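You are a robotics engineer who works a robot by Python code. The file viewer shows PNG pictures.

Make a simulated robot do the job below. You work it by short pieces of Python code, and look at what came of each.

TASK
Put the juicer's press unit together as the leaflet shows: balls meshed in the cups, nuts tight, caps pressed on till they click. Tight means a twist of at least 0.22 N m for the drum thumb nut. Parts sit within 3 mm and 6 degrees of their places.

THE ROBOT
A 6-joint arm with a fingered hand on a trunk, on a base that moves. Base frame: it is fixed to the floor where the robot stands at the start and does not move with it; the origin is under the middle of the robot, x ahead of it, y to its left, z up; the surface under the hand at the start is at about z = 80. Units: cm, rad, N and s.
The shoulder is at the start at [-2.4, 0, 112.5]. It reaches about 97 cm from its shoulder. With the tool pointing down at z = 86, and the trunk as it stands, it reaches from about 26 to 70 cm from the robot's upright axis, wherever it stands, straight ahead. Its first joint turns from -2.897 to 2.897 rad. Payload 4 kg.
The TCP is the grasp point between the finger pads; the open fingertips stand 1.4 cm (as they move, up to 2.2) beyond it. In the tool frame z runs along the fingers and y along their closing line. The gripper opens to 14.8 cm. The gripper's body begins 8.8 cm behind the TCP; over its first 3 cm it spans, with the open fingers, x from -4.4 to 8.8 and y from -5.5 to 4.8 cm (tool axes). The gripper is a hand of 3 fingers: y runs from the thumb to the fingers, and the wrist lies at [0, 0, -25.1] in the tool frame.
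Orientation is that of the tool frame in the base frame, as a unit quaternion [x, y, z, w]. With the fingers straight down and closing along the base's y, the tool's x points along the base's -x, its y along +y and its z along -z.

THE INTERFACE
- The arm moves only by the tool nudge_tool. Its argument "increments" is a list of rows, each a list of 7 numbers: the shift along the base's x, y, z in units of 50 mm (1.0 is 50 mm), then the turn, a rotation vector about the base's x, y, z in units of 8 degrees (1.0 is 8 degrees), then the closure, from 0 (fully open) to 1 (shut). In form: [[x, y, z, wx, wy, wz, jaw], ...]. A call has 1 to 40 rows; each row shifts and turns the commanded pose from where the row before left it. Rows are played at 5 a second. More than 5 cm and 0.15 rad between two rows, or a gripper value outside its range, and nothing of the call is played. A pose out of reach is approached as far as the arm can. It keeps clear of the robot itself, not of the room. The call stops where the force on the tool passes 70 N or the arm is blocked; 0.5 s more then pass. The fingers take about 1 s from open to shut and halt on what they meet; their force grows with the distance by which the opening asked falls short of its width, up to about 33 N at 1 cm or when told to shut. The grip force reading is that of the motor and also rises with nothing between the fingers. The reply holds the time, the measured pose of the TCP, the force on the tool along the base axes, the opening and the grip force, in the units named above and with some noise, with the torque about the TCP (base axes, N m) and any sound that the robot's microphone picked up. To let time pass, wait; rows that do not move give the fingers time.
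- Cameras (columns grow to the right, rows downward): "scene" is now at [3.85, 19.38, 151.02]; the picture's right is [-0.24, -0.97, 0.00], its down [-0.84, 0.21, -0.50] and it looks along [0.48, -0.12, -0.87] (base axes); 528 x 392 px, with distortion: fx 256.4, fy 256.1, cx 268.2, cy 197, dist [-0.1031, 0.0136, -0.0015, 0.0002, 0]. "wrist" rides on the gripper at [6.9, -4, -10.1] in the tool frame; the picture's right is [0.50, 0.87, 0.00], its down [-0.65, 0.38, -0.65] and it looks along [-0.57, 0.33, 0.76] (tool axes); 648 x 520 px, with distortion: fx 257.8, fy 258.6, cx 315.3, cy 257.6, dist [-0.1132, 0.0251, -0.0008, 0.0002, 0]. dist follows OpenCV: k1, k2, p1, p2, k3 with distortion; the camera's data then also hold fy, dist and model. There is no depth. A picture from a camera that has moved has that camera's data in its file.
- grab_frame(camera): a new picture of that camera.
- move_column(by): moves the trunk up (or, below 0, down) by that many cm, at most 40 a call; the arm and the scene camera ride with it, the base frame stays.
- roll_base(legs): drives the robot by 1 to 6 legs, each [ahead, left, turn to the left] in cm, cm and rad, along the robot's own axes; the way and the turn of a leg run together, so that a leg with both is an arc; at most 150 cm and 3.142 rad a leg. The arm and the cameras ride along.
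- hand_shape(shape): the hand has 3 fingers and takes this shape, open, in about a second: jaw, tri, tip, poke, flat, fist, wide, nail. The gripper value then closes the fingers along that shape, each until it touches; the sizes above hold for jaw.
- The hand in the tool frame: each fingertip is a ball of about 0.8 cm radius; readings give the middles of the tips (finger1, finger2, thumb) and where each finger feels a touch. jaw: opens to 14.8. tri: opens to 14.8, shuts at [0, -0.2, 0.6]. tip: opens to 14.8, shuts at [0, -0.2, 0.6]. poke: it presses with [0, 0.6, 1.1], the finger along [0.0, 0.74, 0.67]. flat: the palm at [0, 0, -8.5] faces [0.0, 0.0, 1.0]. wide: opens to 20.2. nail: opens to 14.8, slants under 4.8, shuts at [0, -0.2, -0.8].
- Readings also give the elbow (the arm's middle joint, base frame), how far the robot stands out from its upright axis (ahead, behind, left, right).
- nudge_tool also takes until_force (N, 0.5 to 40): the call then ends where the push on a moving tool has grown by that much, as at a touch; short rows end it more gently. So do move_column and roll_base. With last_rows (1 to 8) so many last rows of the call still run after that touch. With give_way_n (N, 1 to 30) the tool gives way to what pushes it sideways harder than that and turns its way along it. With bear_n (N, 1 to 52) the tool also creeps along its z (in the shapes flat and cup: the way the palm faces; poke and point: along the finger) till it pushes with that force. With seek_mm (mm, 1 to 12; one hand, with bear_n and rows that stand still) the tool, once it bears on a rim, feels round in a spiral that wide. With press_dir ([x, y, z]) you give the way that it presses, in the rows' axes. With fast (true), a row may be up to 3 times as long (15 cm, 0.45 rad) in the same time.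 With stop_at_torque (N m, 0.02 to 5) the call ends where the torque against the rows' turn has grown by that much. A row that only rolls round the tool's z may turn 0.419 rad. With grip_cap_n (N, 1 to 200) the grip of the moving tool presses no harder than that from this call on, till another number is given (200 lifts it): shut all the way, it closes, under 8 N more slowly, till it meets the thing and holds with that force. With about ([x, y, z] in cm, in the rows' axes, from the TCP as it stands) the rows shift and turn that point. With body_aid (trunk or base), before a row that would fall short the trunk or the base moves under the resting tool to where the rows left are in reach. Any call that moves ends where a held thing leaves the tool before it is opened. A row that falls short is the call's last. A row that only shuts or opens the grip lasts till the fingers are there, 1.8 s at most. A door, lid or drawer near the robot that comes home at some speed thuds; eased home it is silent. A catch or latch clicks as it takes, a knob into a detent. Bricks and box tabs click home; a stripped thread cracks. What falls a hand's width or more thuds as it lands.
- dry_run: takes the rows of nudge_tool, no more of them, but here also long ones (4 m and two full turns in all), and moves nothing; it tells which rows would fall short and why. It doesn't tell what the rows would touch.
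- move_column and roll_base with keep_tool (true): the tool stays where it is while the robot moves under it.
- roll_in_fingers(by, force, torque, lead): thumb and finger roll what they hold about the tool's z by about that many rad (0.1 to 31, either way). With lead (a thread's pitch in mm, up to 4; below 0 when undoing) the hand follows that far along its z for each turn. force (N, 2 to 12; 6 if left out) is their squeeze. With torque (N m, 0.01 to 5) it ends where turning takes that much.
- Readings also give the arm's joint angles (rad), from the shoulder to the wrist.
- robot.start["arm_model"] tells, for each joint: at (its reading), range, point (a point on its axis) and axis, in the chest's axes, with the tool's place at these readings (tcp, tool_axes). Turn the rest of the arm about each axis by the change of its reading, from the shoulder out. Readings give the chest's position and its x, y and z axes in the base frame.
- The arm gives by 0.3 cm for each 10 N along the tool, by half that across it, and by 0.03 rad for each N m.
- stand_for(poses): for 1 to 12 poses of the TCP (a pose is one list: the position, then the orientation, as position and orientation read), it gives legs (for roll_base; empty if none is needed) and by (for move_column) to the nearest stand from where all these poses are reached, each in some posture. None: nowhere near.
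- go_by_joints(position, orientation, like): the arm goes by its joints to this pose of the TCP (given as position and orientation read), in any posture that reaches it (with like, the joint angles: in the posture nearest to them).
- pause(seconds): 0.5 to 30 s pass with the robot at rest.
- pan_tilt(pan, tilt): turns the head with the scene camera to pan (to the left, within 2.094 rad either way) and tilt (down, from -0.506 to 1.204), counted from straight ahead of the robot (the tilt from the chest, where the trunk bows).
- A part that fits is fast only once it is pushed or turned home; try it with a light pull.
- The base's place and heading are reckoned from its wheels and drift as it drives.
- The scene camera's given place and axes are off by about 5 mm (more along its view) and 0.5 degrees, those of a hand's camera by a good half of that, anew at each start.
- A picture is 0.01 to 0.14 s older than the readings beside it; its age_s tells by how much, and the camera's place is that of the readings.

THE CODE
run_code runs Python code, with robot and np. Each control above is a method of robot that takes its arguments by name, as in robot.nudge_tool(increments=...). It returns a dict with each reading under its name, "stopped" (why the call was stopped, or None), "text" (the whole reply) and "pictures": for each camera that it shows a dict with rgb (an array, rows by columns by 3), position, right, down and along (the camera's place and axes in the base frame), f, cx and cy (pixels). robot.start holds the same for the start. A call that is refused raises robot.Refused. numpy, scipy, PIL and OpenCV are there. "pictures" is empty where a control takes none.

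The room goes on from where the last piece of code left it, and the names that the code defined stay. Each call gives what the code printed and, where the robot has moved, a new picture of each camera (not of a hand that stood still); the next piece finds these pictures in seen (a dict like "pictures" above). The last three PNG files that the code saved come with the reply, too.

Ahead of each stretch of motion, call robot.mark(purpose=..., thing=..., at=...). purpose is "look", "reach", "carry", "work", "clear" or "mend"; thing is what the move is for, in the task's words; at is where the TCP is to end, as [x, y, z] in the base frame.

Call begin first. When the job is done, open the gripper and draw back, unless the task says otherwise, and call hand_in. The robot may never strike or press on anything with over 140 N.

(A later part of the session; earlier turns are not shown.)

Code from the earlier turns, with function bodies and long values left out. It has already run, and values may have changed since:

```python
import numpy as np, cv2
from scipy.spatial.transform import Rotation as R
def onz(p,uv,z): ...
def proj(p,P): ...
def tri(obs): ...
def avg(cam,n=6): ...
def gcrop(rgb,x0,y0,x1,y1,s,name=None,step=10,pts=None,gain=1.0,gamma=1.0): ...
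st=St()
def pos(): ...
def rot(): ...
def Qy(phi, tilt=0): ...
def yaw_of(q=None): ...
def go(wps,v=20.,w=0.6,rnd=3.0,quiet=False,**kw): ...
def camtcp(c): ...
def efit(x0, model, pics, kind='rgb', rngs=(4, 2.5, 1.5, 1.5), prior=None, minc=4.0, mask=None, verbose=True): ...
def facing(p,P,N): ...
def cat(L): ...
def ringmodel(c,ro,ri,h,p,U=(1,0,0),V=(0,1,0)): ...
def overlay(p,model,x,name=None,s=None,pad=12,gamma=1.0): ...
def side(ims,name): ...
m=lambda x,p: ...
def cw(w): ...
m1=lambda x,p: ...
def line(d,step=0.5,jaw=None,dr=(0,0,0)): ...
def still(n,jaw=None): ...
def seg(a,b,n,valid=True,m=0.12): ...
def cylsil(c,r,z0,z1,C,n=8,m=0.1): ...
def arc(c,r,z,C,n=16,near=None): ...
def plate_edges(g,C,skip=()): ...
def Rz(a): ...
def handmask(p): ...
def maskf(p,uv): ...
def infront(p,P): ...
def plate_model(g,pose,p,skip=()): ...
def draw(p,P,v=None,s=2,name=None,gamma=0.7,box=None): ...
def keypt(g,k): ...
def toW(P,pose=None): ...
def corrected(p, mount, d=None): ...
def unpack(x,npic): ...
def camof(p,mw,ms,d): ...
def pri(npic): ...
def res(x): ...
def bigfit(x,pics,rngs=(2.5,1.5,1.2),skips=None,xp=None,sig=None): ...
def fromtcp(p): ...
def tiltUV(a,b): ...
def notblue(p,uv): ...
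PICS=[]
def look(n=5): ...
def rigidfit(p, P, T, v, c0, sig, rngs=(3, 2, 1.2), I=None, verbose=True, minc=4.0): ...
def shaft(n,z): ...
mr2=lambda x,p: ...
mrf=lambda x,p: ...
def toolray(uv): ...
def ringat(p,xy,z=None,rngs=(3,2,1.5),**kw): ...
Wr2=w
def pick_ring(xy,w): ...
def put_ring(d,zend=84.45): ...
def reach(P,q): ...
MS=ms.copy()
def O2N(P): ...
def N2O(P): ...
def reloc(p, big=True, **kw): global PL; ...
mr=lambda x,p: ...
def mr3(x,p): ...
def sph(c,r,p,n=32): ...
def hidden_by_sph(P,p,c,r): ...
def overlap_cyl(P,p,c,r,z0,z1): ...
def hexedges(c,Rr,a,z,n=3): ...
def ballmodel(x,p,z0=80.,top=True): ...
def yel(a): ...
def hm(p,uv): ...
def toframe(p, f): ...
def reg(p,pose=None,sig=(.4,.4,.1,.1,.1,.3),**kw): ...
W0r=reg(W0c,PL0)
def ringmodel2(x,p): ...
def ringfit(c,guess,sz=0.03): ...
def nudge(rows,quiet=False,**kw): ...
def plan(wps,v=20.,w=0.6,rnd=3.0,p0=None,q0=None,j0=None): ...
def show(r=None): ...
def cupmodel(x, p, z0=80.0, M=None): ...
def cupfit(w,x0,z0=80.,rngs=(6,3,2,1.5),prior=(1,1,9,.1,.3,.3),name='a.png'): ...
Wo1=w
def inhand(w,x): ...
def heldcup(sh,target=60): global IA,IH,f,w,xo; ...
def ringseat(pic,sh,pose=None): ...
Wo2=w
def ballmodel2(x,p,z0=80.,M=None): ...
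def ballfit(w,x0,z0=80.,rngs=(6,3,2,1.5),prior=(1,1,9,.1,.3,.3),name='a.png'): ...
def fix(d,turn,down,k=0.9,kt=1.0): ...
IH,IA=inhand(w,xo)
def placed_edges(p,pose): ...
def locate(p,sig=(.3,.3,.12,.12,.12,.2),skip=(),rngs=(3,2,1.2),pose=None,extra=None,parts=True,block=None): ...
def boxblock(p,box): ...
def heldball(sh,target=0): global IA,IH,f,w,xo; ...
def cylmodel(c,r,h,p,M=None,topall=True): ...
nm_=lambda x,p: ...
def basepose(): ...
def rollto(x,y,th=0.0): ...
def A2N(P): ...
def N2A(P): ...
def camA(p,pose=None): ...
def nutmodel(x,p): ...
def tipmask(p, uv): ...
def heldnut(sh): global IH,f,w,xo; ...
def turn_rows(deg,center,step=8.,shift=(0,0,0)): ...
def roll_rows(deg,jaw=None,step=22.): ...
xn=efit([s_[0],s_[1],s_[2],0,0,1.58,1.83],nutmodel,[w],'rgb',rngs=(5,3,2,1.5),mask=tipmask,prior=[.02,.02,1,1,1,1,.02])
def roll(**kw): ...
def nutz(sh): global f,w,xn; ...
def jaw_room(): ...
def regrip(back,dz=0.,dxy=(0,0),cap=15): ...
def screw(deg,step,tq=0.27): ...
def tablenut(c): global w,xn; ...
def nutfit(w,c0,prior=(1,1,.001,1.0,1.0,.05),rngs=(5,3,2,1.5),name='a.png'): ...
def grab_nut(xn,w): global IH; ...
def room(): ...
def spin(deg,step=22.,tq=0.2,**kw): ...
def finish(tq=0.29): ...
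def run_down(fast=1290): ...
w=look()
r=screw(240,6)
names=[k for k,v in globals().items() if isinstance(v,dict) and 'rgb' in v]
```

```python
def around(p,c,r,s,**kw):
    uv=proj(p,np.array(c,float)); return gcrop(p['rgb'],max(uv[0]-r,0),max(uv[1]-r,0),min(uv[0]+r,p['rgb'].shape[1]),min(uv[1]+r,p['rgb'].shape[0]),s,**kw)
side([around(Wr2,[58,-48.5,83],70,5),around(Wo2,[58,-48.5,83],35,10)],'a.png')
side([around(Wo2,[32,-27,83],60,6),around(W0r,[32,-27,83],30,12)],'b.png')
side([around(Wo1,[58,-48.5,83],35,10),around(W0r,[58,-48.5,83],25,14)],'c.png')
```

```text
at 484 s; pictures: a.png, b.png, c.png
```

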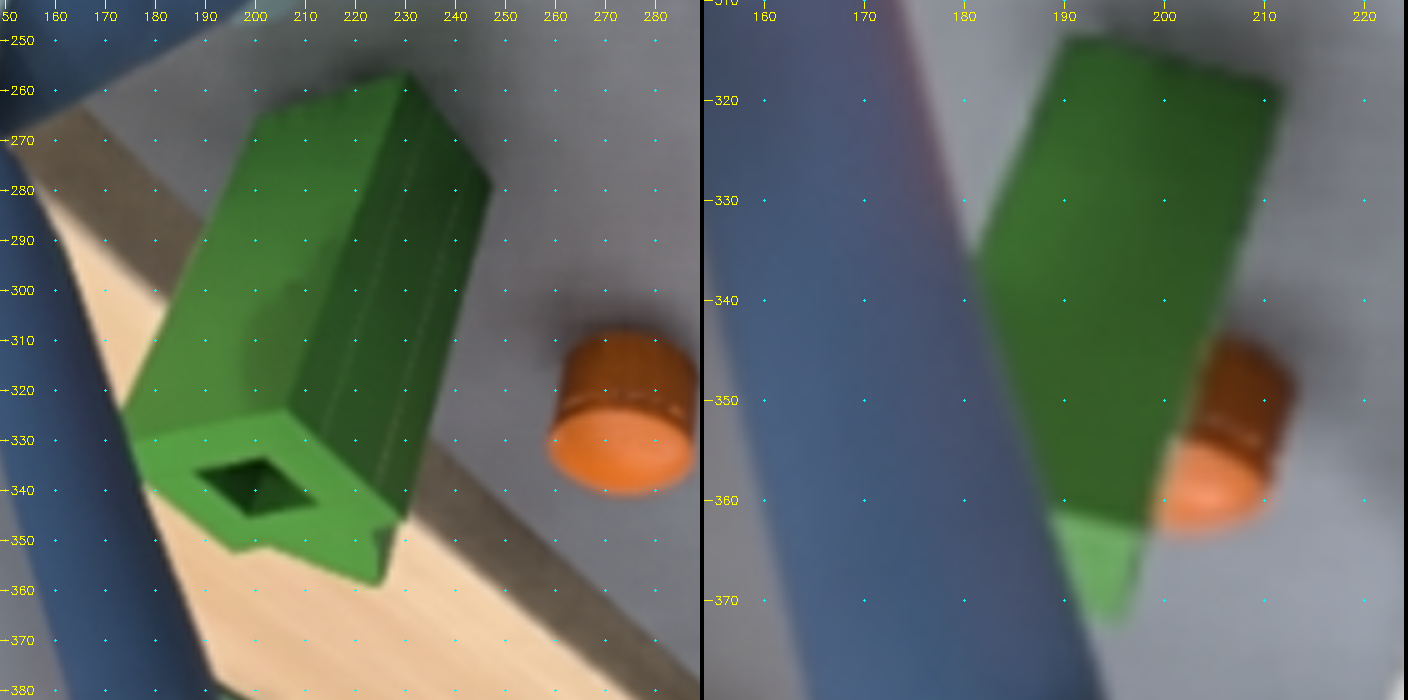

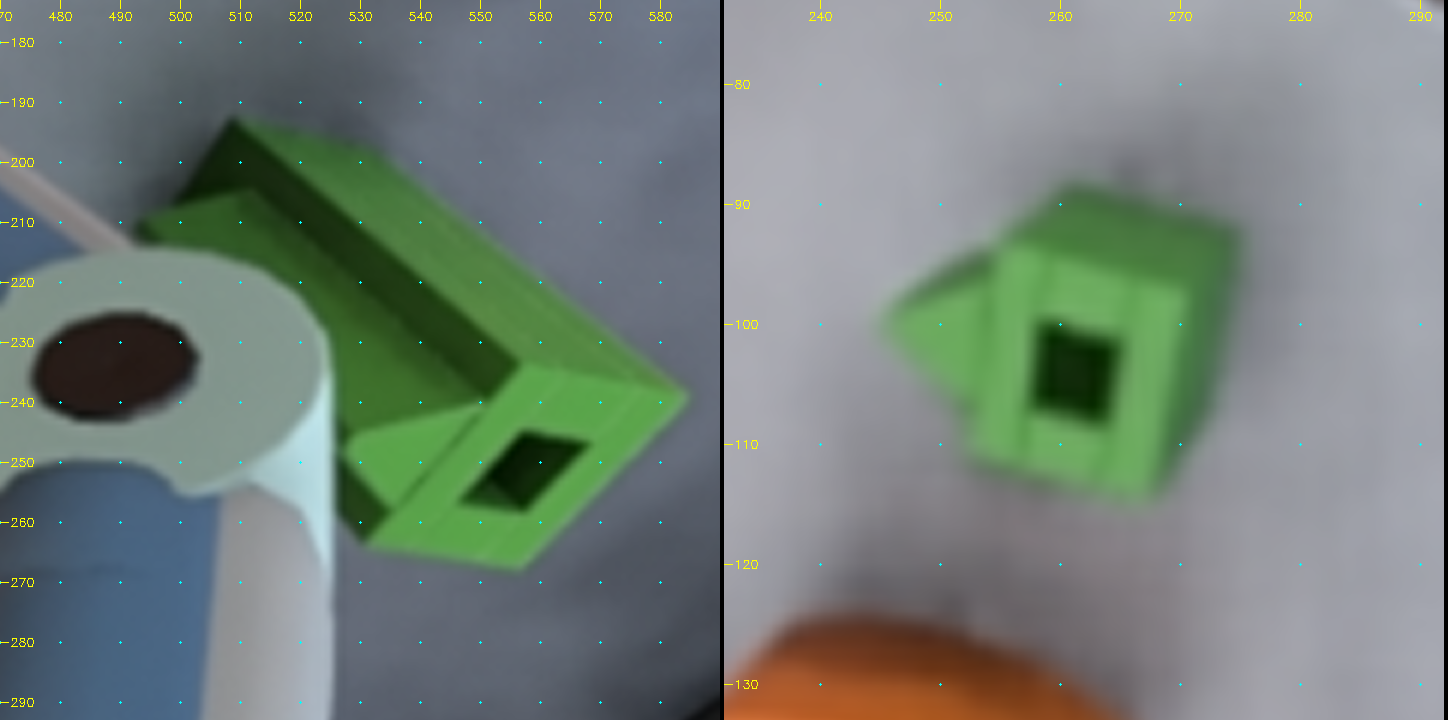

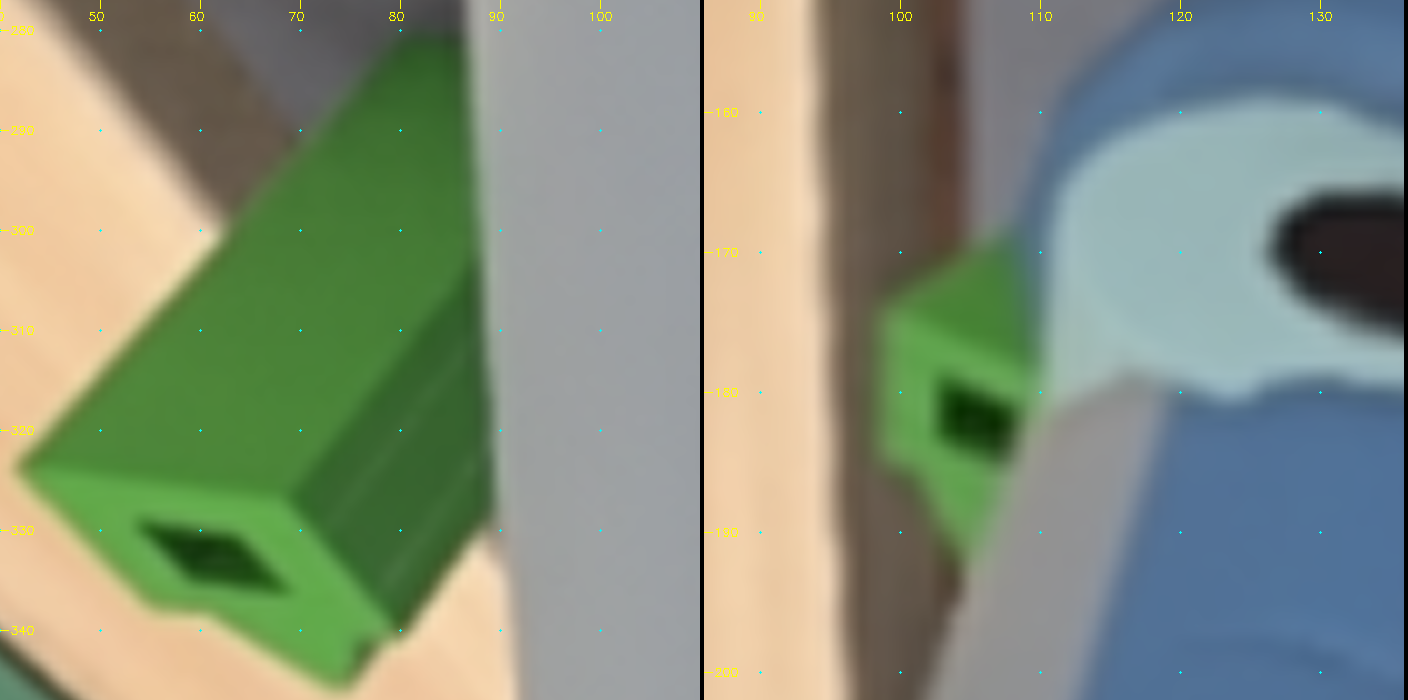

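```python
# ejector 2 corners
print('bottom',[onz(Wr2,uv,79.95).round(2) for uv in ([200.5,265],[231,256],[247.5,279])])
print('hole',tri([(Wr2,[200,339.5]),(Wo1,[61.3,332.7]),(W0r,[105.5,181.8])]))
for z in (86,86.5,87):
    print(z,[onz(Wr2,uv,z).round(2) for uv in ([206,323.5],[230,346],[225,359.5],[196,352.5],[201,333.5],[212.5,342.5],[199,345.5],[187.5,336])])
print('E1')
print('hole',tri([(Wo2,[557.5,251.5]),(W0r,[261.3,104])]))
print('bottom',[onz(Wo2,uv,79.95).round(2) for uv in ([509,192.5],[533,199],[511,204.5],[492.5,210.5])])
for z in (86,86.5,87):
    print(z,[onz(Wo2,uv,z).round(2) for uv in ([557,233],[585,239],[557,268],[530.5,263.5],[527,247.5],[557.5,244.7],[568.5,247],[558,258.3],[547,256])])
```

```text
bottom [array([ 56.06, -49.81,  79.95]), array([ 56.09, -47.28,  79.95]), array([ 58.41, -47.32,  79.95])]
hole (array([ 57.23, -48.07,  85.66]), [array([5.79, 2.44]), array([-3.87, -1.3 ]), array([ 0.37, -0.34])])
86 [array([ 55.37, -46.54,  86.  ]), array([ 57.53, -46.56,  86.  ]), array([ 58.74, -47.71,  86.  ]), array([ 57.57, -48.88,  86.  ]), array([ 56.03, -47.34,  86.  ]), array([ 56.94, -47.28,  86.  ]), array([ 56.98, -48.21,  86.  ]), array([ 56.01, -48.21,  86.  ])]
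86.5 [array([ 54.81, -45.94,  86.5 ]), array([ 56.81, -45.96,  86.5 ]), array([ 57.94, -47.02,  86.5 ]), array([ 56.85, -48.12,  86.5 ]), array([ 55.42, -46.69,  86.5 ]), array([ 56.27, -46.63,  86.5 ]), array([ 56.31, -47.49,  86.5 ]), array([ 55.41, -47.49,  86.5 ])]
87 [array([ 54.25, -45.34,  87.  ]), array([ 56.1 , -45.36,  87.  ]), array([ 57.14, -46.34,  87.  ]), array([ 56.14, -47.35,  87.  ]), array([ 54.82, -46.03,  87.  ]), array([ 55.6 , -45.98,  87.  ]), array([ 55.63, -46.78,  87.  ]), array([ 54.8 , -46.77,  87.  ])]
E1
hole (array([ 31.66, -26.9 ,  85.44]), [array([ 0.06, -0.08]), array([-0.02,  0.04])])
bottom [array([ 30.71, -28.4 ,  79.95]), array([ 30.19, -25.97,  79.95]), array([ 31.39, -27.34,  79.95]), array([ 32.5 , -28.38,  79.95])]
86 [array([ 30.63, -29.26,  86.  ]), array([ 30.1 , -26.98,  86.  ]), array([ 32.49, -26.33,  86.  ]), array([ 33.03, -28.63,  86.  ]), array([ 32.22, -30.12,  86.  ]), array([ 31.19, -28.33,  86.  ]), array([ 30.98, -27.41,  86.  ]), array([ 31.9 , -27.15,  86.  ]), array([ 32.1 , -28.12,  86.  ])]
86.5 [array([ 30.56, -29.98,  86.5 ]), array([ 30.06, -27.8 ,  86.5 ]), array([ 32.34, -27.17,  86.5 ]), array([ 32.85, -29.38,  86.5 ]), array([ 32.08, -30.8 ,  86.5 ]), array([ 31.1 , -29.09,  86.5 ]), array([ 30.9, -28.2,  86.5]), array([ 31.78, -27.96,  86.5 ]), array([ 31.97, -28.89,  86.5 ])]
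87 [array([ 30.49, -30.7 ,  87.  ]), array([ 30.01, -28.62,  87.  ]), array([ 32.19, -28.02,  87.  ]), array([ 32.68, -30.13,  87.  ]), array([ 31.94, -31.48,  87.  ]), array([ 31.  , -29.85,  87.  ]), array([ 30.81, -29.  ,  87.  ]), array([ 31.65, -28.77,  87.  ]), array([ 31.84, -29.65,  87.  ])]
at 484 s; pictures: none, as the robot has not moved
```

```python
def polyedges(poly,z0,z1,C,nb=5,nv=6,top=True,bottom=True,vert=True,skipv=(),skipe=()):
    # prism over a ccw polygon (local coords); C = camera in local coords; no self-occlusion
    poly=np.asarray(poly,float); n=len(poly); L=[]
    fr=[]
    for i in range(n):
        a,b=poly[i],poly[(i+1)%n]; N=np.array([b[1]-a[1],a[0]-b[0]]); N/=np.linalg.norm(N)
        v=C[:2]-a; fr.append(N@v/np.linalg.norm(np.r_[v,C[2]-0.5*(z0+z1)]))
    for i in range(n):
        a,b=poly[i],poly[(i+1)%n]
        if top: L.append(seg([*a,z1],[*b,z1],nb,i not in skipe))
        if bottom: L.append(seg([*a,z0],[*b,z0],nb,fr[i]>0.05 and i not in skipe))
        if vert: L.append(seg([*a,z0],[*a,z1],nv,(fr[i]>0.05 or fr[i-1]>0.05) and i not in skipv,0.08))
    return cat(L)
def hidden(P,C,solids,eps=0.03):
    # P local points; solids: list of (convex ccw poly,z0,z1). True where the segment P->C passes through a solid
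    H=np.zeros(len(P),bool); D=C-P
    for poly,z0,z1 in solids:
        poly=np.asarray(poly,float); pl=[(np.array([0,0,1.]),z1-eps),(np.array([0,0,-1.]),-z0-eps)]
        for i in range(len(poly)):
            a,b=poly[i],poly[(i+1)%len(poly)]; N=np.array([b[1]-a[1],a[0]-b[0],0]); N/=np.linalg.norm(N); pl.append((N,N[:2]@a-eps))
        t0=np.zeros(len(P)); t1=np.ones(len(P))
        for N,d in pl:
            den=D@N; num=d-P@N; den=np.where(np.abs(den)<1e-9,1e-9,den); t=num/den
            t1=np.where(den>0,np.minimum(t1,t),t1); t0=np.where(den<0,np.maximum(t0,t),t0)
        H|=t0<t1
    return H
def rect(x0,x1,y0,y1): return [(x0,y0),(x1,y0),(x1,y1),(x0,y1)]
def posemat(x): return (R.from_rotvec(np.radians([x[4],x[5],0]))*R.from_euler('z',x[2],degrees=True)).as_matrix(), np.array([x[0],x[1],x[3]])
def placed(x,p,fn):
    # x=[x,y,angle,z,tiltx,tilty]; fn(C)->(P,T,v) in local coords
    M,O=posemat(x); C=(np.asarray(p['position'])-O)@M; P,T,v=fn(C); P=P@M.T+O
    return P,T@M.T,v&infront(p,P)
EJ=np.array([1.25,5.5,0.52,2.6,0.8,0.05,0.3])  # half side,h,half bore,beak tip,beak half width,beak top drop,beak bottom lift
def ejmodel(x,p,g=None):
    a,h,b,Lb,bw,dt,db=EJ if g is None else g
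    def fn(C):
        body=rect(-a,a,-a,a); beak=[(a,-bw),(Lb,0),(a,bw)]
        L=[polyedges(body,0,h,C,6,8,skipe=(1,)),polyedges(beak,db,h-dt,C,4,6,skipe=(2,),skipv=(0,2)),polyedges(rect(-b,b,-b,b),0,h,C,3,1,bottom=False,vert=False),
           seg([a,-a,h],[a,-bw,h],2),seg([a,a,h],[a,bw,h],2)]
        P,T,v=cat(L); return P,T,v&~hidden(P,C,[(body,0,h),(beak,db,h-dt)])
    return placed(x,p,fn)
m=lambda x,p: ejmodel(np.r_[x[:3],79.95,0,0],p,x[3:])
x1=efit([31.65,-27.0,-76,*EJ],m,[Wo2,W0r],rngs=(5,3,2,1.5),mask=hm,prior=[1,1,5,.3,.5,.2,.3,.3,.05,.3])
x2=efit([57.25,-48.55,0,*EJ],m,[Wr2],rngs=(5,3,2,1.5),mask=hm,prior=[1,1,5,.3,.5,.2,.3,.3,.05,.3])
side([overlay(Wo2,m,x1,s=6),overlay(Wr2,m,x2,s=6)],'a.png')
```

```text
fit [31.686, -26.92, -77.39, 1.257, 5.494, 0.517, 2.511, 0.903, -0.055, 0.102] n 138 med|r| 0.19 inl 0.88
fit [57.234, -48.515, -1.562, 1.203, 5.462, 0.502, 2.586, 1.095, 0.088, 0.3] n 63 med|r| 0.22 inl 0.83
at 484 s; pictures: a.png
```

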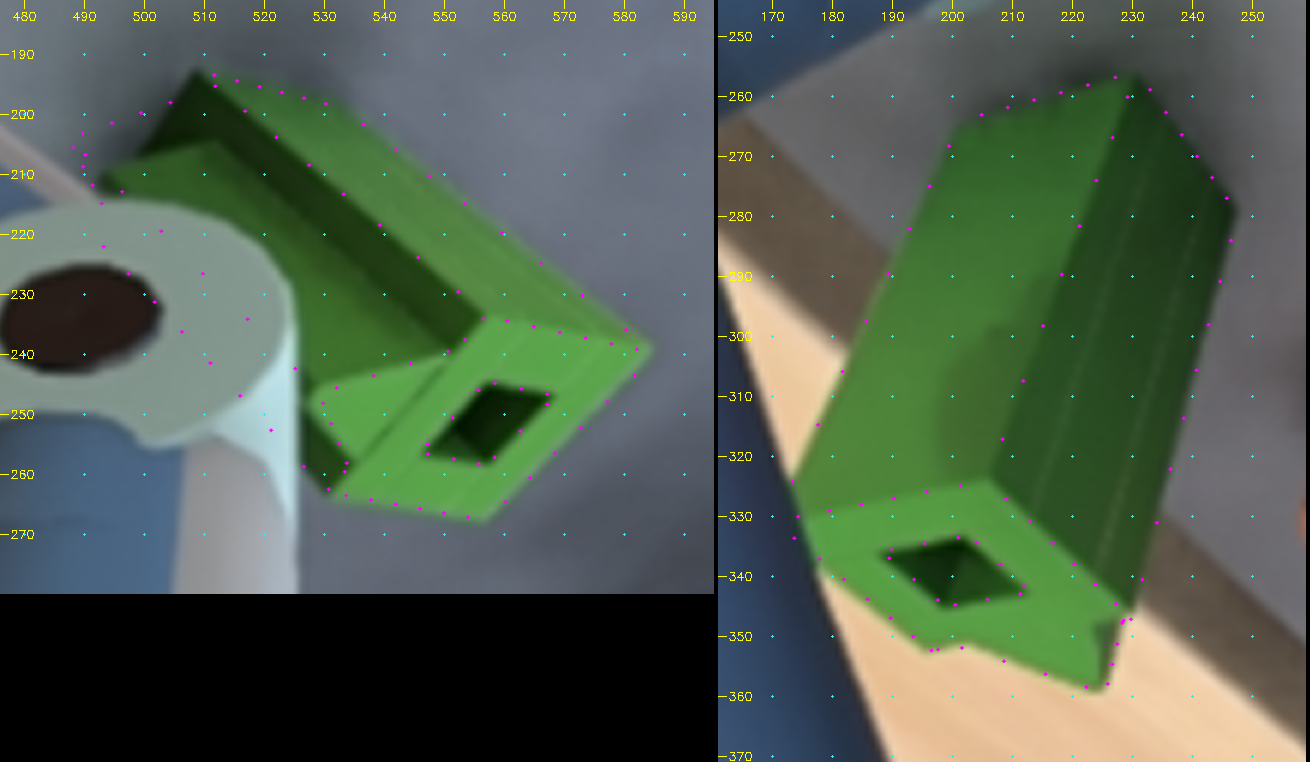

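```python
robot.mark(purpose='clear',thing='thumb nut 3',at=[52,3.4,101.5])
st.pc=pos(); st.qc=rot()
rows=still(1,cw(4.4))+plan([(st.pc+[0,0,5.5],Qy(-175),cw(5.2)),(st.pc+[3,-3,8.3],Qy(-150)),([52,3.4,101.5],Qy(-60))],v=20,w=0.72,rnd=2.0,j0=cw(4.4))
print(len(rows),robot.dry_run(increments=rows)['text'][:200])
nudge(rows)
robot.mark(purpose='reach',thing='thumb nut 4',at=[49.5,-47.2,101.5])
rollto(8,-8)
s=corrected(avg('scene',8),MS)
f=locate(s,sig=(1.5,1.5,.1,.1,.1,1.5),rngs=(6,4,2,1.2)); print(f([0,0,88.]),locate.th)
draw(s,locate.P,locate.v,s=2,name='a.png')
```

```text
19 every row is in reach
fingertips at the last pose, as now bent (base frame): [[53.0, 5.5, 101.0], [53.0, 1.6, 101.0], [49.9, 3.5, 100.9]]
t 488.4 p [52.03, 3.56, 101.52] phi -60.5 zax [0.24 0.24] F [-0.9, 0.7, 0.5] T [0.02, -0.01, 0.01] w 5.48 gf 0.0
   | stops so far: 1
   err [0.03 0.16 0.02]
t 493.7 p [49.05, -48.35, 101.52] phi -61.3 zax [0.   0.16] F [-1.1, 0.5, -0.2] T [-0.01, 0.01, -0.01] w 5.48 gf 0.1
   | stops so far: 1
base [ 7.87 -9.2   0.  ] err [0.29 0.53 0.02]
rigid [ 0.3  -0.04 -0.   -0.   -0.04  0.24] sd [0.03 0.01 0.05 0.08 0.08 0.07] n 904 med 0.24 inl 0.81
[46.18  9.66 88.  ] 3.663369916533866
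at 494 s; pictures: scene, wrist, a.png
```

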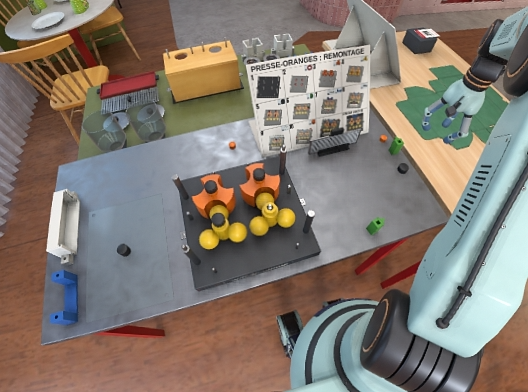

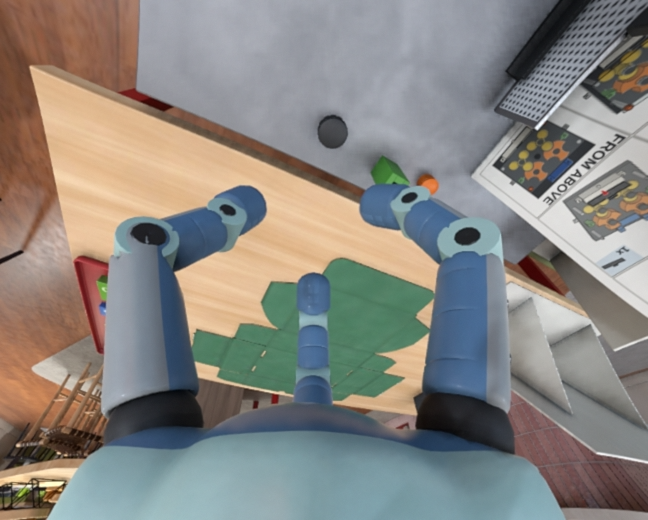

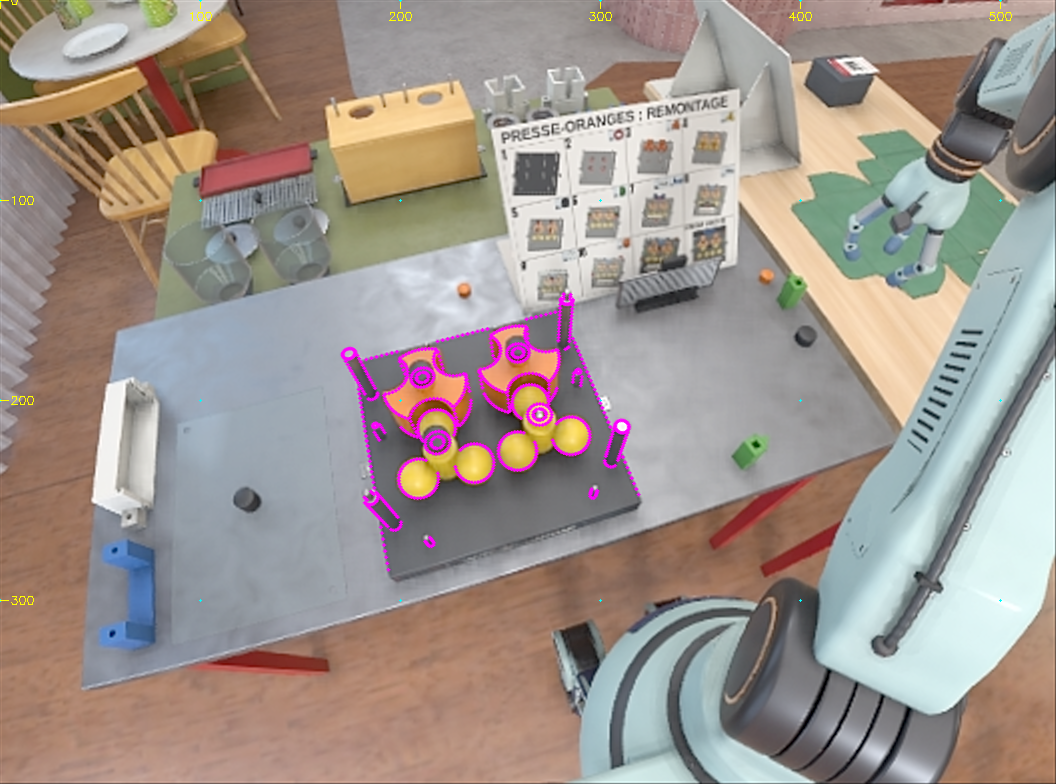

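```python
PL=np.array([46.18,9.66,3.66]); SR=s
tablenut(A2N([49.51,-47.13,80])); WR0=w; print(A2N([49.51,-47.13,80]))
side([around(WR0,A2N([64,-27,86]),110,4)],'b.png')
T=np.r_[xn[:2],84.5]
robot.mark(purpose='reach',thing='thumb nut 4',at=[T[0],T[1],81.6])
go([(np.r_[T[:2],89],Qy(51),cw(5.3)),(T,None)],v=16,w=0.72,rnd=1.5)
tablenut(T)
```

```text
fit [50.639, -47.128, 79.96, -0.0, -0.0, 1.636, 1.814] n 57 med|r| 0.24 inl 0.84
nut-tcp [  1.59   1.22 -21.56]
[ 50.76 -46.75  80.  ]
t 497.5 p [50.95, -46.44, 84.42] phi 50.6 zax [-0.47  0.03] F [-0.1, -0.7, 0.2] T [0.01, 0.04, 0.03] w 5.57 gf 0.0
   | stops so far: 1
   err [ 0.31  0.69 -0.08]
fit [50.75, -47.168, 79.91, -0.0, 0.0, 1.584, 1.845] n 60 med|r| 0.29 inl 0.72
nut-tcp [-0.2  -0.73 -4.51]
at 498 s; pictures: scene, wrist, b.png, a.png
```

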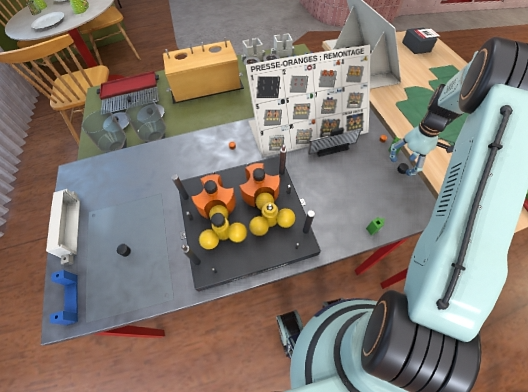

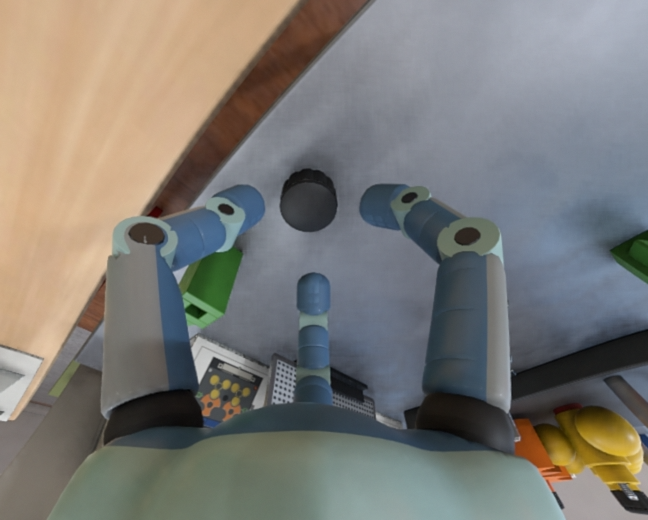

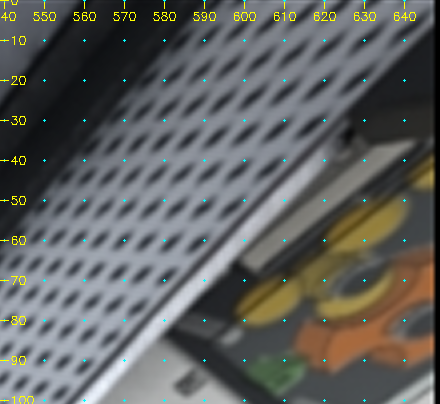

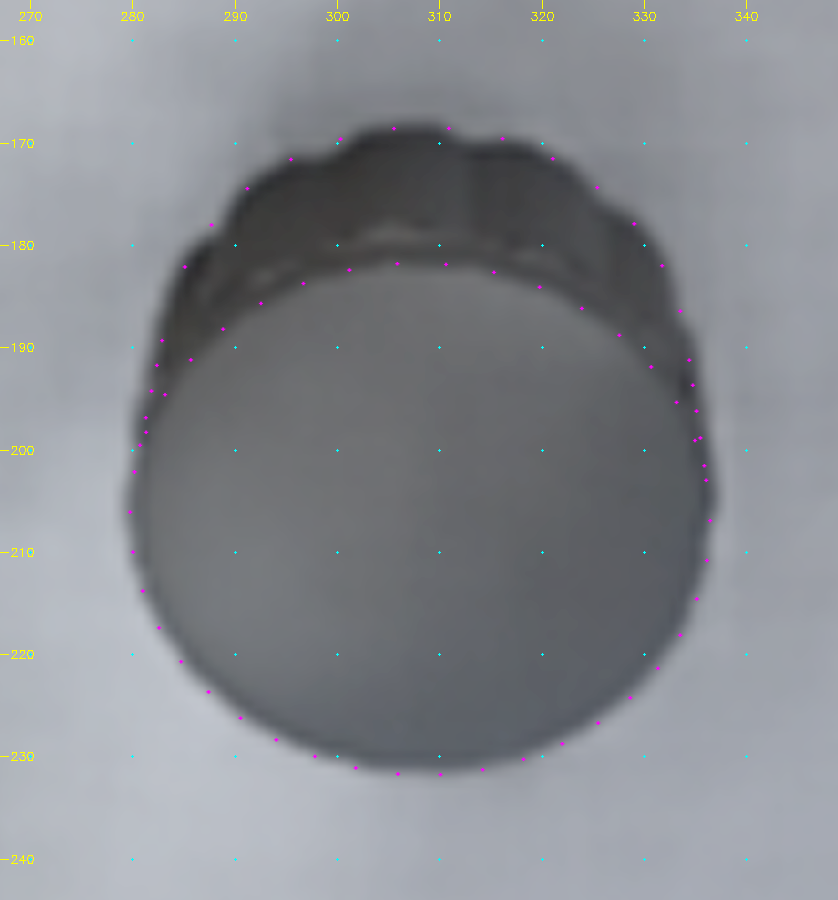

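```python
st.pc[:2]=pos()[:2]-[0.03,0.08]
WN1=w
grab_nut(xn,w); show()
```

```text
t 500.5 p [50.75, -47.25, 81.89] phi 50.5 zax [-0.49  0.14] F [-0.6, -0.1, 1.3] T [0.0, 0.01, 0.01] w 2.93 gf 12.9
   | mean force: [-0.07, -0.16, 0.01]
   | touch: [[1.43, 0.9, 0.53], [-1.4, 0.75, 0.5], [-0.07, -1.59, 0.53]]
   | stops so far: 1
   err [ 0.01 -0.07  0.25]
fit [50.683, -47.409, 80.095, -0.489, 0.246, 1.596] n 28 med|r| 0.11 inl 0.93
in hand [ 0.11 -0.14  1.8 ] [[1.9, 1.06, 0.5], [-1.88, 1.16, 0.52], [-0.06, -2.08, 0.46]]
t 500.5 p [50.75, -47.25, 81.89] phi 50.5 zax [-0.49  0.14] F [-0.6, -0.1, 1.3] T [0.0, 0.01, 0.01] w 2.93 gf 12.9
   | mean force: [-0.07, -0.16, 0.01]
   | touch: [[1.43, 0.9, 0.53], [-1.4, 0.75, 0.5], [-0.07, -1.59, 0.53]]
   | stops so far: 1
at 501 s; pictures: scene, wrist, a.png
```

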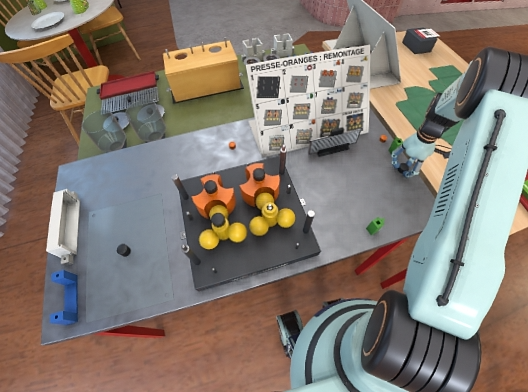

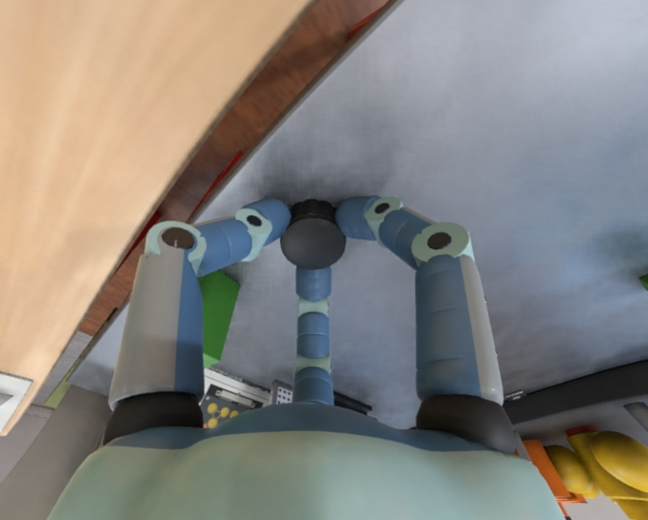

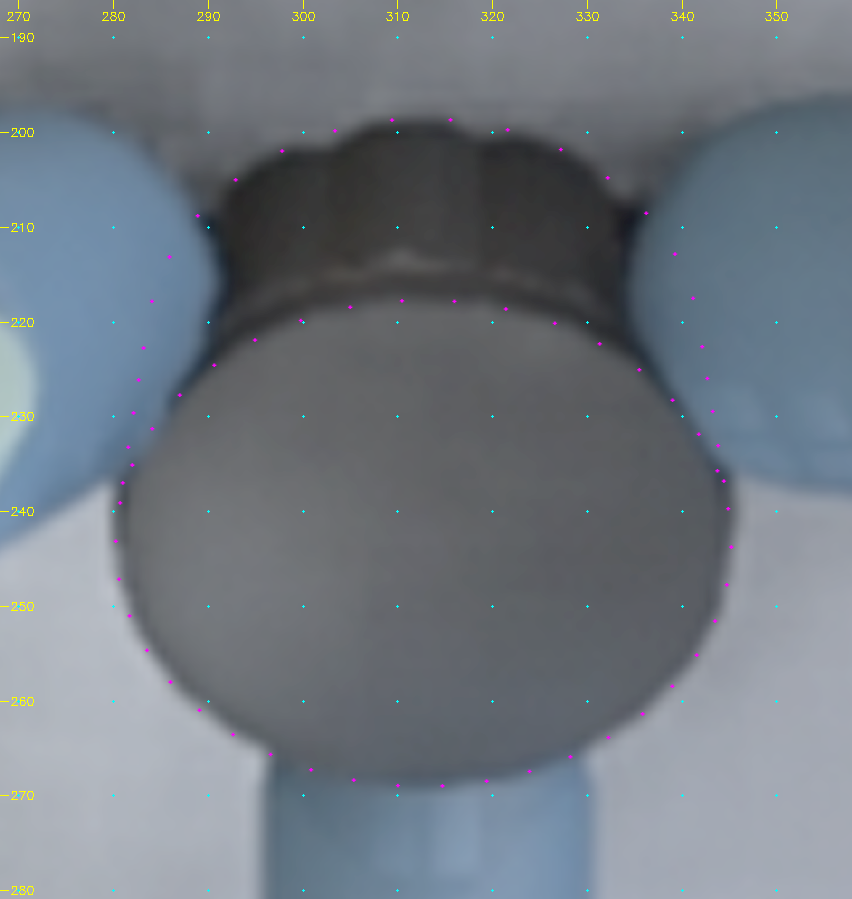

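```python
q=Qy(120); u=np.array([np.cos(np.radians(120)),np.sin(np.radians(120)),0])
T=toW(shaft('FR',0))-q.apply(IH)-0.1*u; T[2]=93.5+IH[2]
wps=[(st.pc+[0,0,7],None),(np.r_[st.pc[:2]+[-3,14],98.5],Qy(70)),(np.r_[T[:2]+[0.7,-3.5],99],Qy(115)),(np.r_[T[:2],97.6],q),(T,q)]
rows=plan(wps,v=20,w=0.7,rnd=2.0); print(len(rows),robot.dry_run(increments=rows)['text'][:300])
robot.mark(purpose='carry',thing='thumb nut 4 to the front right shaft',at=T.tolist())
nudge(rows); d=heldnut('FR'); print(d[:2]-0.16*u[:2],room())
```

```text
19 every row is in reach
fingertips at the last pose, as now bent (base frame): [[40.3, 0.7, 94.9], [40.3, 4.5, 94.9], [43.5, 2.6, 94.9]]
t 505.0 p [41.55, 2.72, 95.4] phi 119.7 zax [-0.08 -0.08] F [0.3, -0.4, -1.2] T [-0.01, -0.01, 0.02] w 2.92 gf 13.0
   | touch: [[1.41, 0.9, 0.49], [-1.36, 0.85, 0.5], [-0.09, -1.55, 0.5]]
   | stops so far: 1
   err [0.11 0.14 0.1 ]
rigid [ 0.07  0.23 -0.07 -0.06  0.06  0.32] sd [0.01 0.01 0.01 0.04 0.04 0.02] n 417 med 0.34 inl 0.71
fit [41.67, 2.621, 93.605, -0.53, 0.155, 1.594] n 29 med|r| 0.15 inl 0.83
inhand [ 0.1  -0.12  1.8 ] stud-nut [-0.08  0.16] bottom z 93.69
[0.   0.03] (np.float64(325.38273185479454), np.float64(10.370536091867903))
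at 505 s; pictures: scene, wrist, a.png
```

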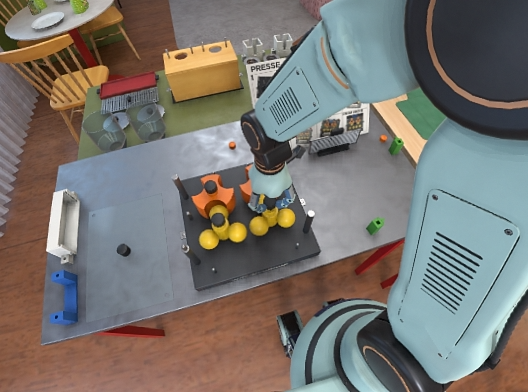

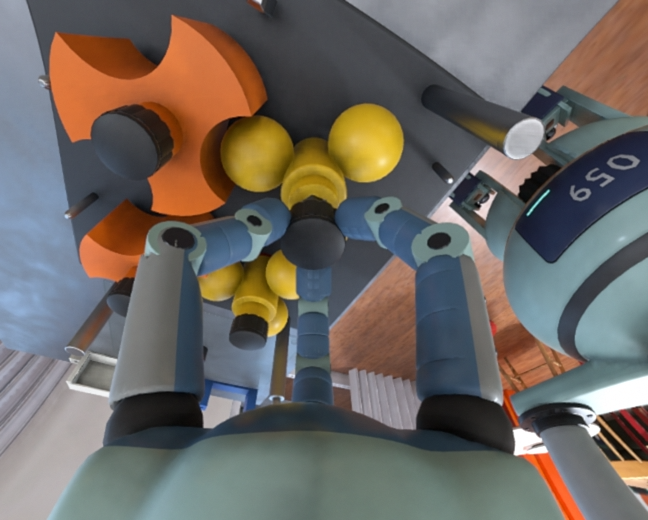

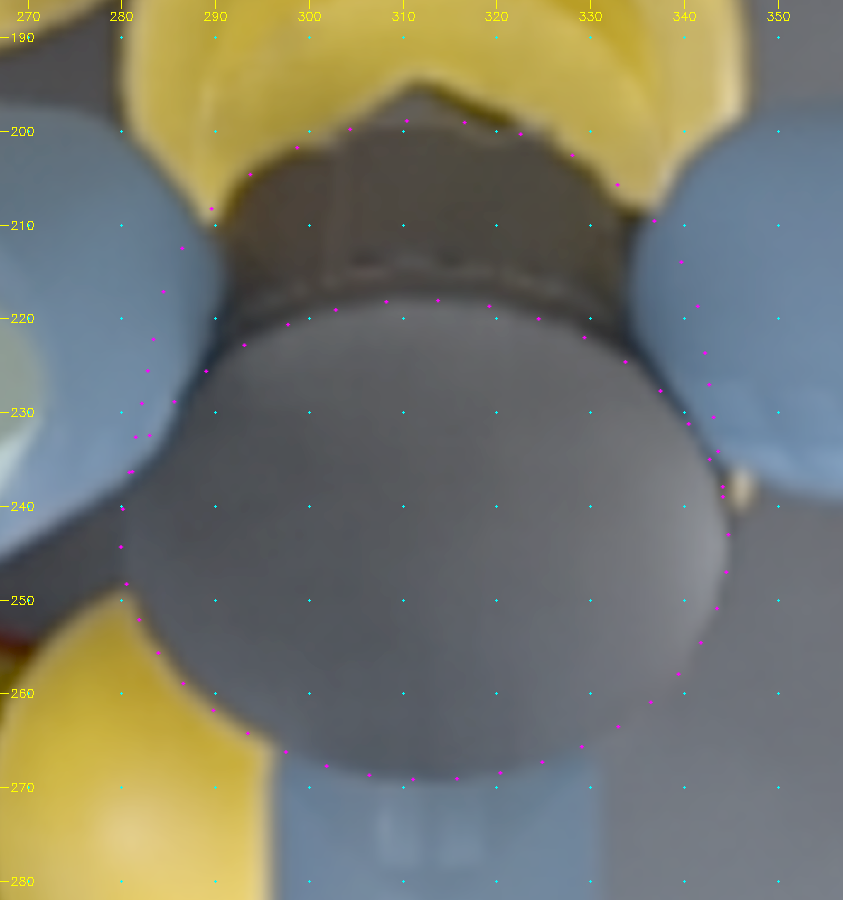

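```python
o=f([0,0,88.]); PL=np.array([o[0],o[1],locate.th]); print(PL)
robot.mark(purpose='carry',thing='thumb nut 4 onto its stud',at=(st.pc+[0,0,-1.6]).tolist())
c=d[:2]-0.16*u[:2]
nudge(line([c[0],c[1],-0.6],0.6)+line([0,0,-1.1],0.2),until_force=4.0); d=heldnut('FR'); print(f(shaft('FR',92.7))-w['tcp'])
```

```text
[46.2   9.91  3.98]
t 507.2 p [41.53, 2.72, 93.98] phi 119.6 zax [ 0.08 -0.08] F [3.7, -0.8, -0.6] T [0.01, -0.02, -0.02] w 2.89 gf 13.3
   | touch: [[1.4, 0.82, 0.49], [-1.47, 0.69, 0.5], [0.08, -1.74, 0.61]]
   | stops so far: 1
   | stopped in row 8: the force on the tool changed by as much as was asked; the commanded pose now lies on the row's line, as far along as the tool got
   err [0.08 0.12 0.  ]
rigid [ 0.06  0.04 -0.05 -0.03  0.   -0.21] sd [0.01 0.01 0.01 0.04 0.04 0.02] n 363 med 0.37 inl 0.70
fit [41.745, 2.603, 92.185, -0.854, -0.648, 1.597] n 30 med|r| 0.12 inl 0.90
inhand [ 0.11 -0.21  1.8 ] stud-nut [-0.1   0.21] bottom z 92.24
[ 0.12  0.1  -1.33]
at 507 s; pictures: scene, wrist, a.png
```

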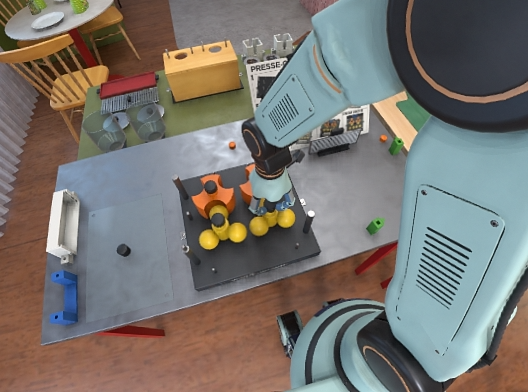

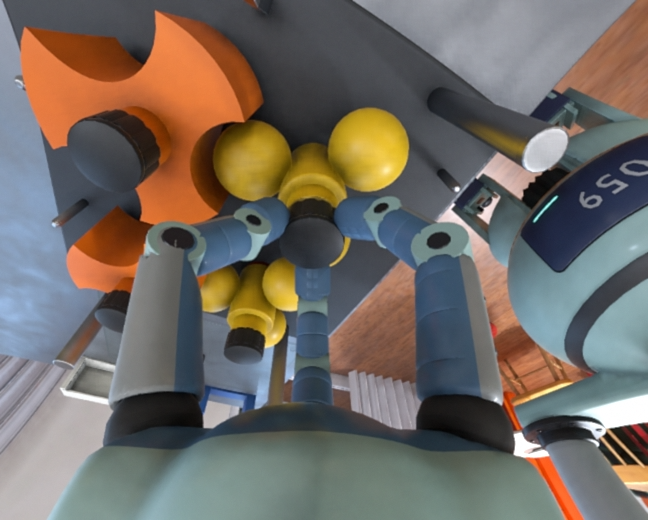

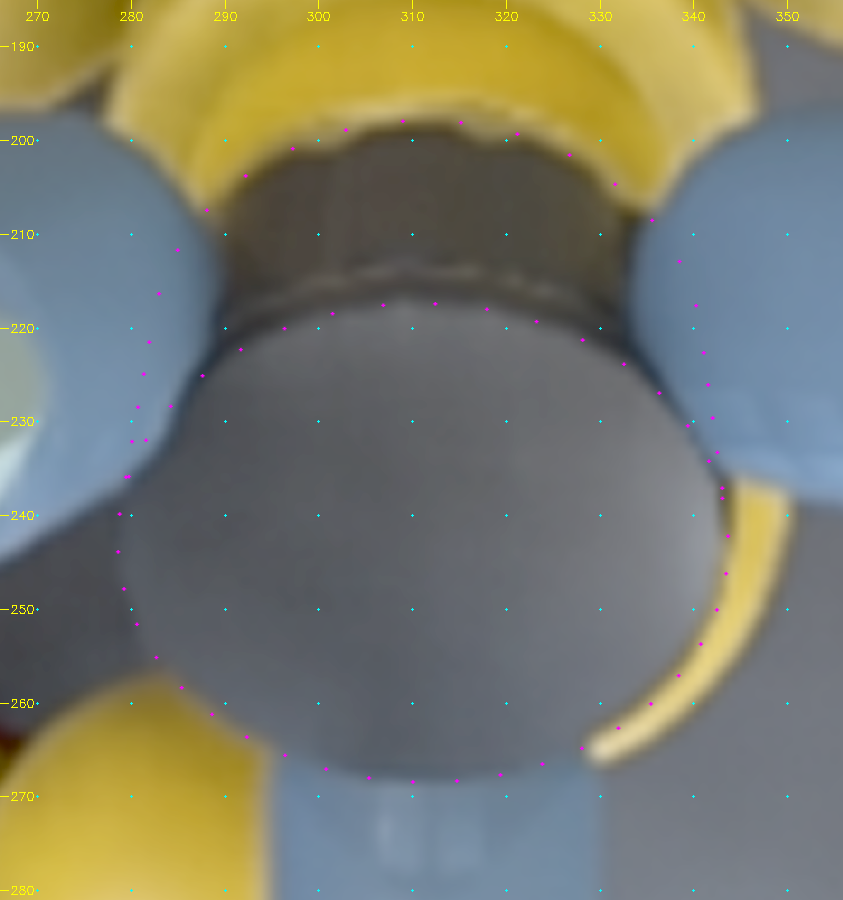

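```python
robot.mark(purpose='work',thing='screw on thumb nut 4',at=(pos()+[0,0,-1.0]).tolist())
st.turned=0
deg=room()[0]-3
rows=[list(r) for r in roll_rows(-deg,1.0,18)]
rows[0][0]=0.14/5; rows[0][1]=0.03/5
ph=yaw_of(); r=nudge(rows,stop_at_torque=0.2,bear_n=2); st.turned+=(ph-yaw_of())%360; print(st.turned)
nutz('FR')
```

```text
t 511.4 p [41.54, 2.54, 93.99] phi 157.3 zax [ 0.26 -0.51] F [2.6, -0.8, 2.3] T [-0.01, 0.0, 0.02] w 2.95 gf 13.0
   | touch: [[1.52, 0.81, 0.62], [-1.43, 0.87, 0.54], [0.0, -1.65, 0.53]]
   | stops so far: 1
   err [-0.05 -0.09  0.  ]
322.315771956448
rigid [ 0.02 -0.19  0.11  0.01  0.04 -0.23] sd [0.01 0.02 0.02 0.08 0.08 0.06] n 174 med 0.52 inl 0.57
stud-tcp [ 0.07  0.05 -2.18]
fit [41.6, 2.577, 91.945, -0.598, -1.281, 1.641, 1.827] n 30 med|r| 0.12 inl 0.90
nut bottom 91.83
at 511 s; pictures: scene, wrist, a.png
```

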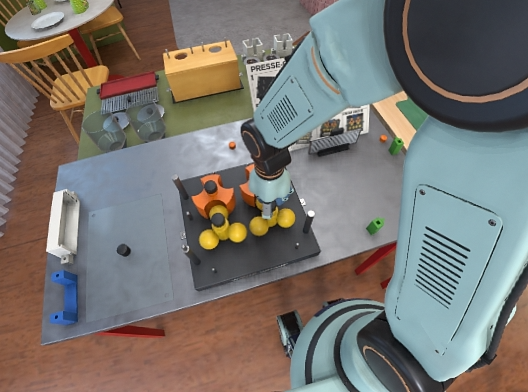

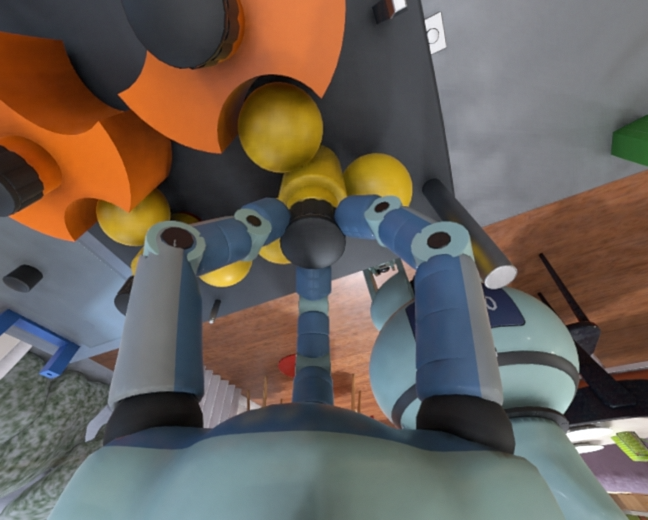

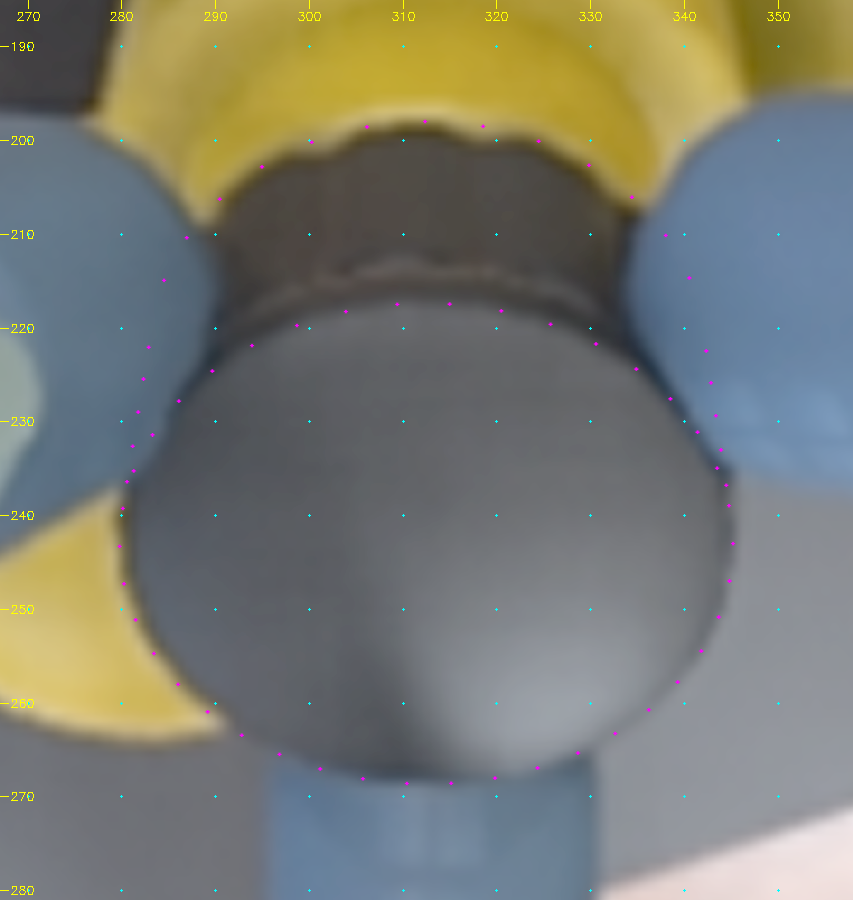

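```python
regrip(room()[1]-3,dz=-0.5,dxy=(0.07,0.02),cap=12); print(st.r['contact_force'])
r=spin(room()[0]-3,step=22)
if not r['stopped']:
    print(run_down(1290))
nutz('FR'); show()
```

```text
[-0.6, -0.2, -0.4]
   turned 330 total 653 z 93.12 F [0.2, 0.6, -1.6] T [0.0, 0.0, 0.03] None
   turned 330 total 983 z 93.05 F [-0.3, 0.0, -0.1] T [-0.05, -0.07, 0.04] None
   turned 307 total 1290 z 92.94 F [0.0, 0.4, -0.6] T [0.03, 0.02, 0.03] None
False
rigid [-0.06 -0.05 -0.09 -0.13 -0.1  -0.46] sd [0.01 0.01 0.02 0.06 0.07 0.04] n 192 med 0.53 inl 0.58
stud-tcp [-0.1   0.14 -1.33]
fit [41.539, 2.679, 91.301, 0.115, -1.353, 1.672, 1.829] n 36 med|r| 0.14 inl 0.83
nut bottom 91.40
t 541.8 p [41.64, 2.59, 92.94] phi -179.9 zax [-0.03 -0.11] F [0.0, 0.4, -0.6] T [0.03, 0.02, 0.03] w 3.11 gf 12.1
   | touch: [[1.44, 0.92, 0.52], [-1.49, 0.77, 0.58], [-0.05, -1.67, 0.51]]
   | stops so far: 1
at 542 s; pictures: scene, wrist, a.png
```

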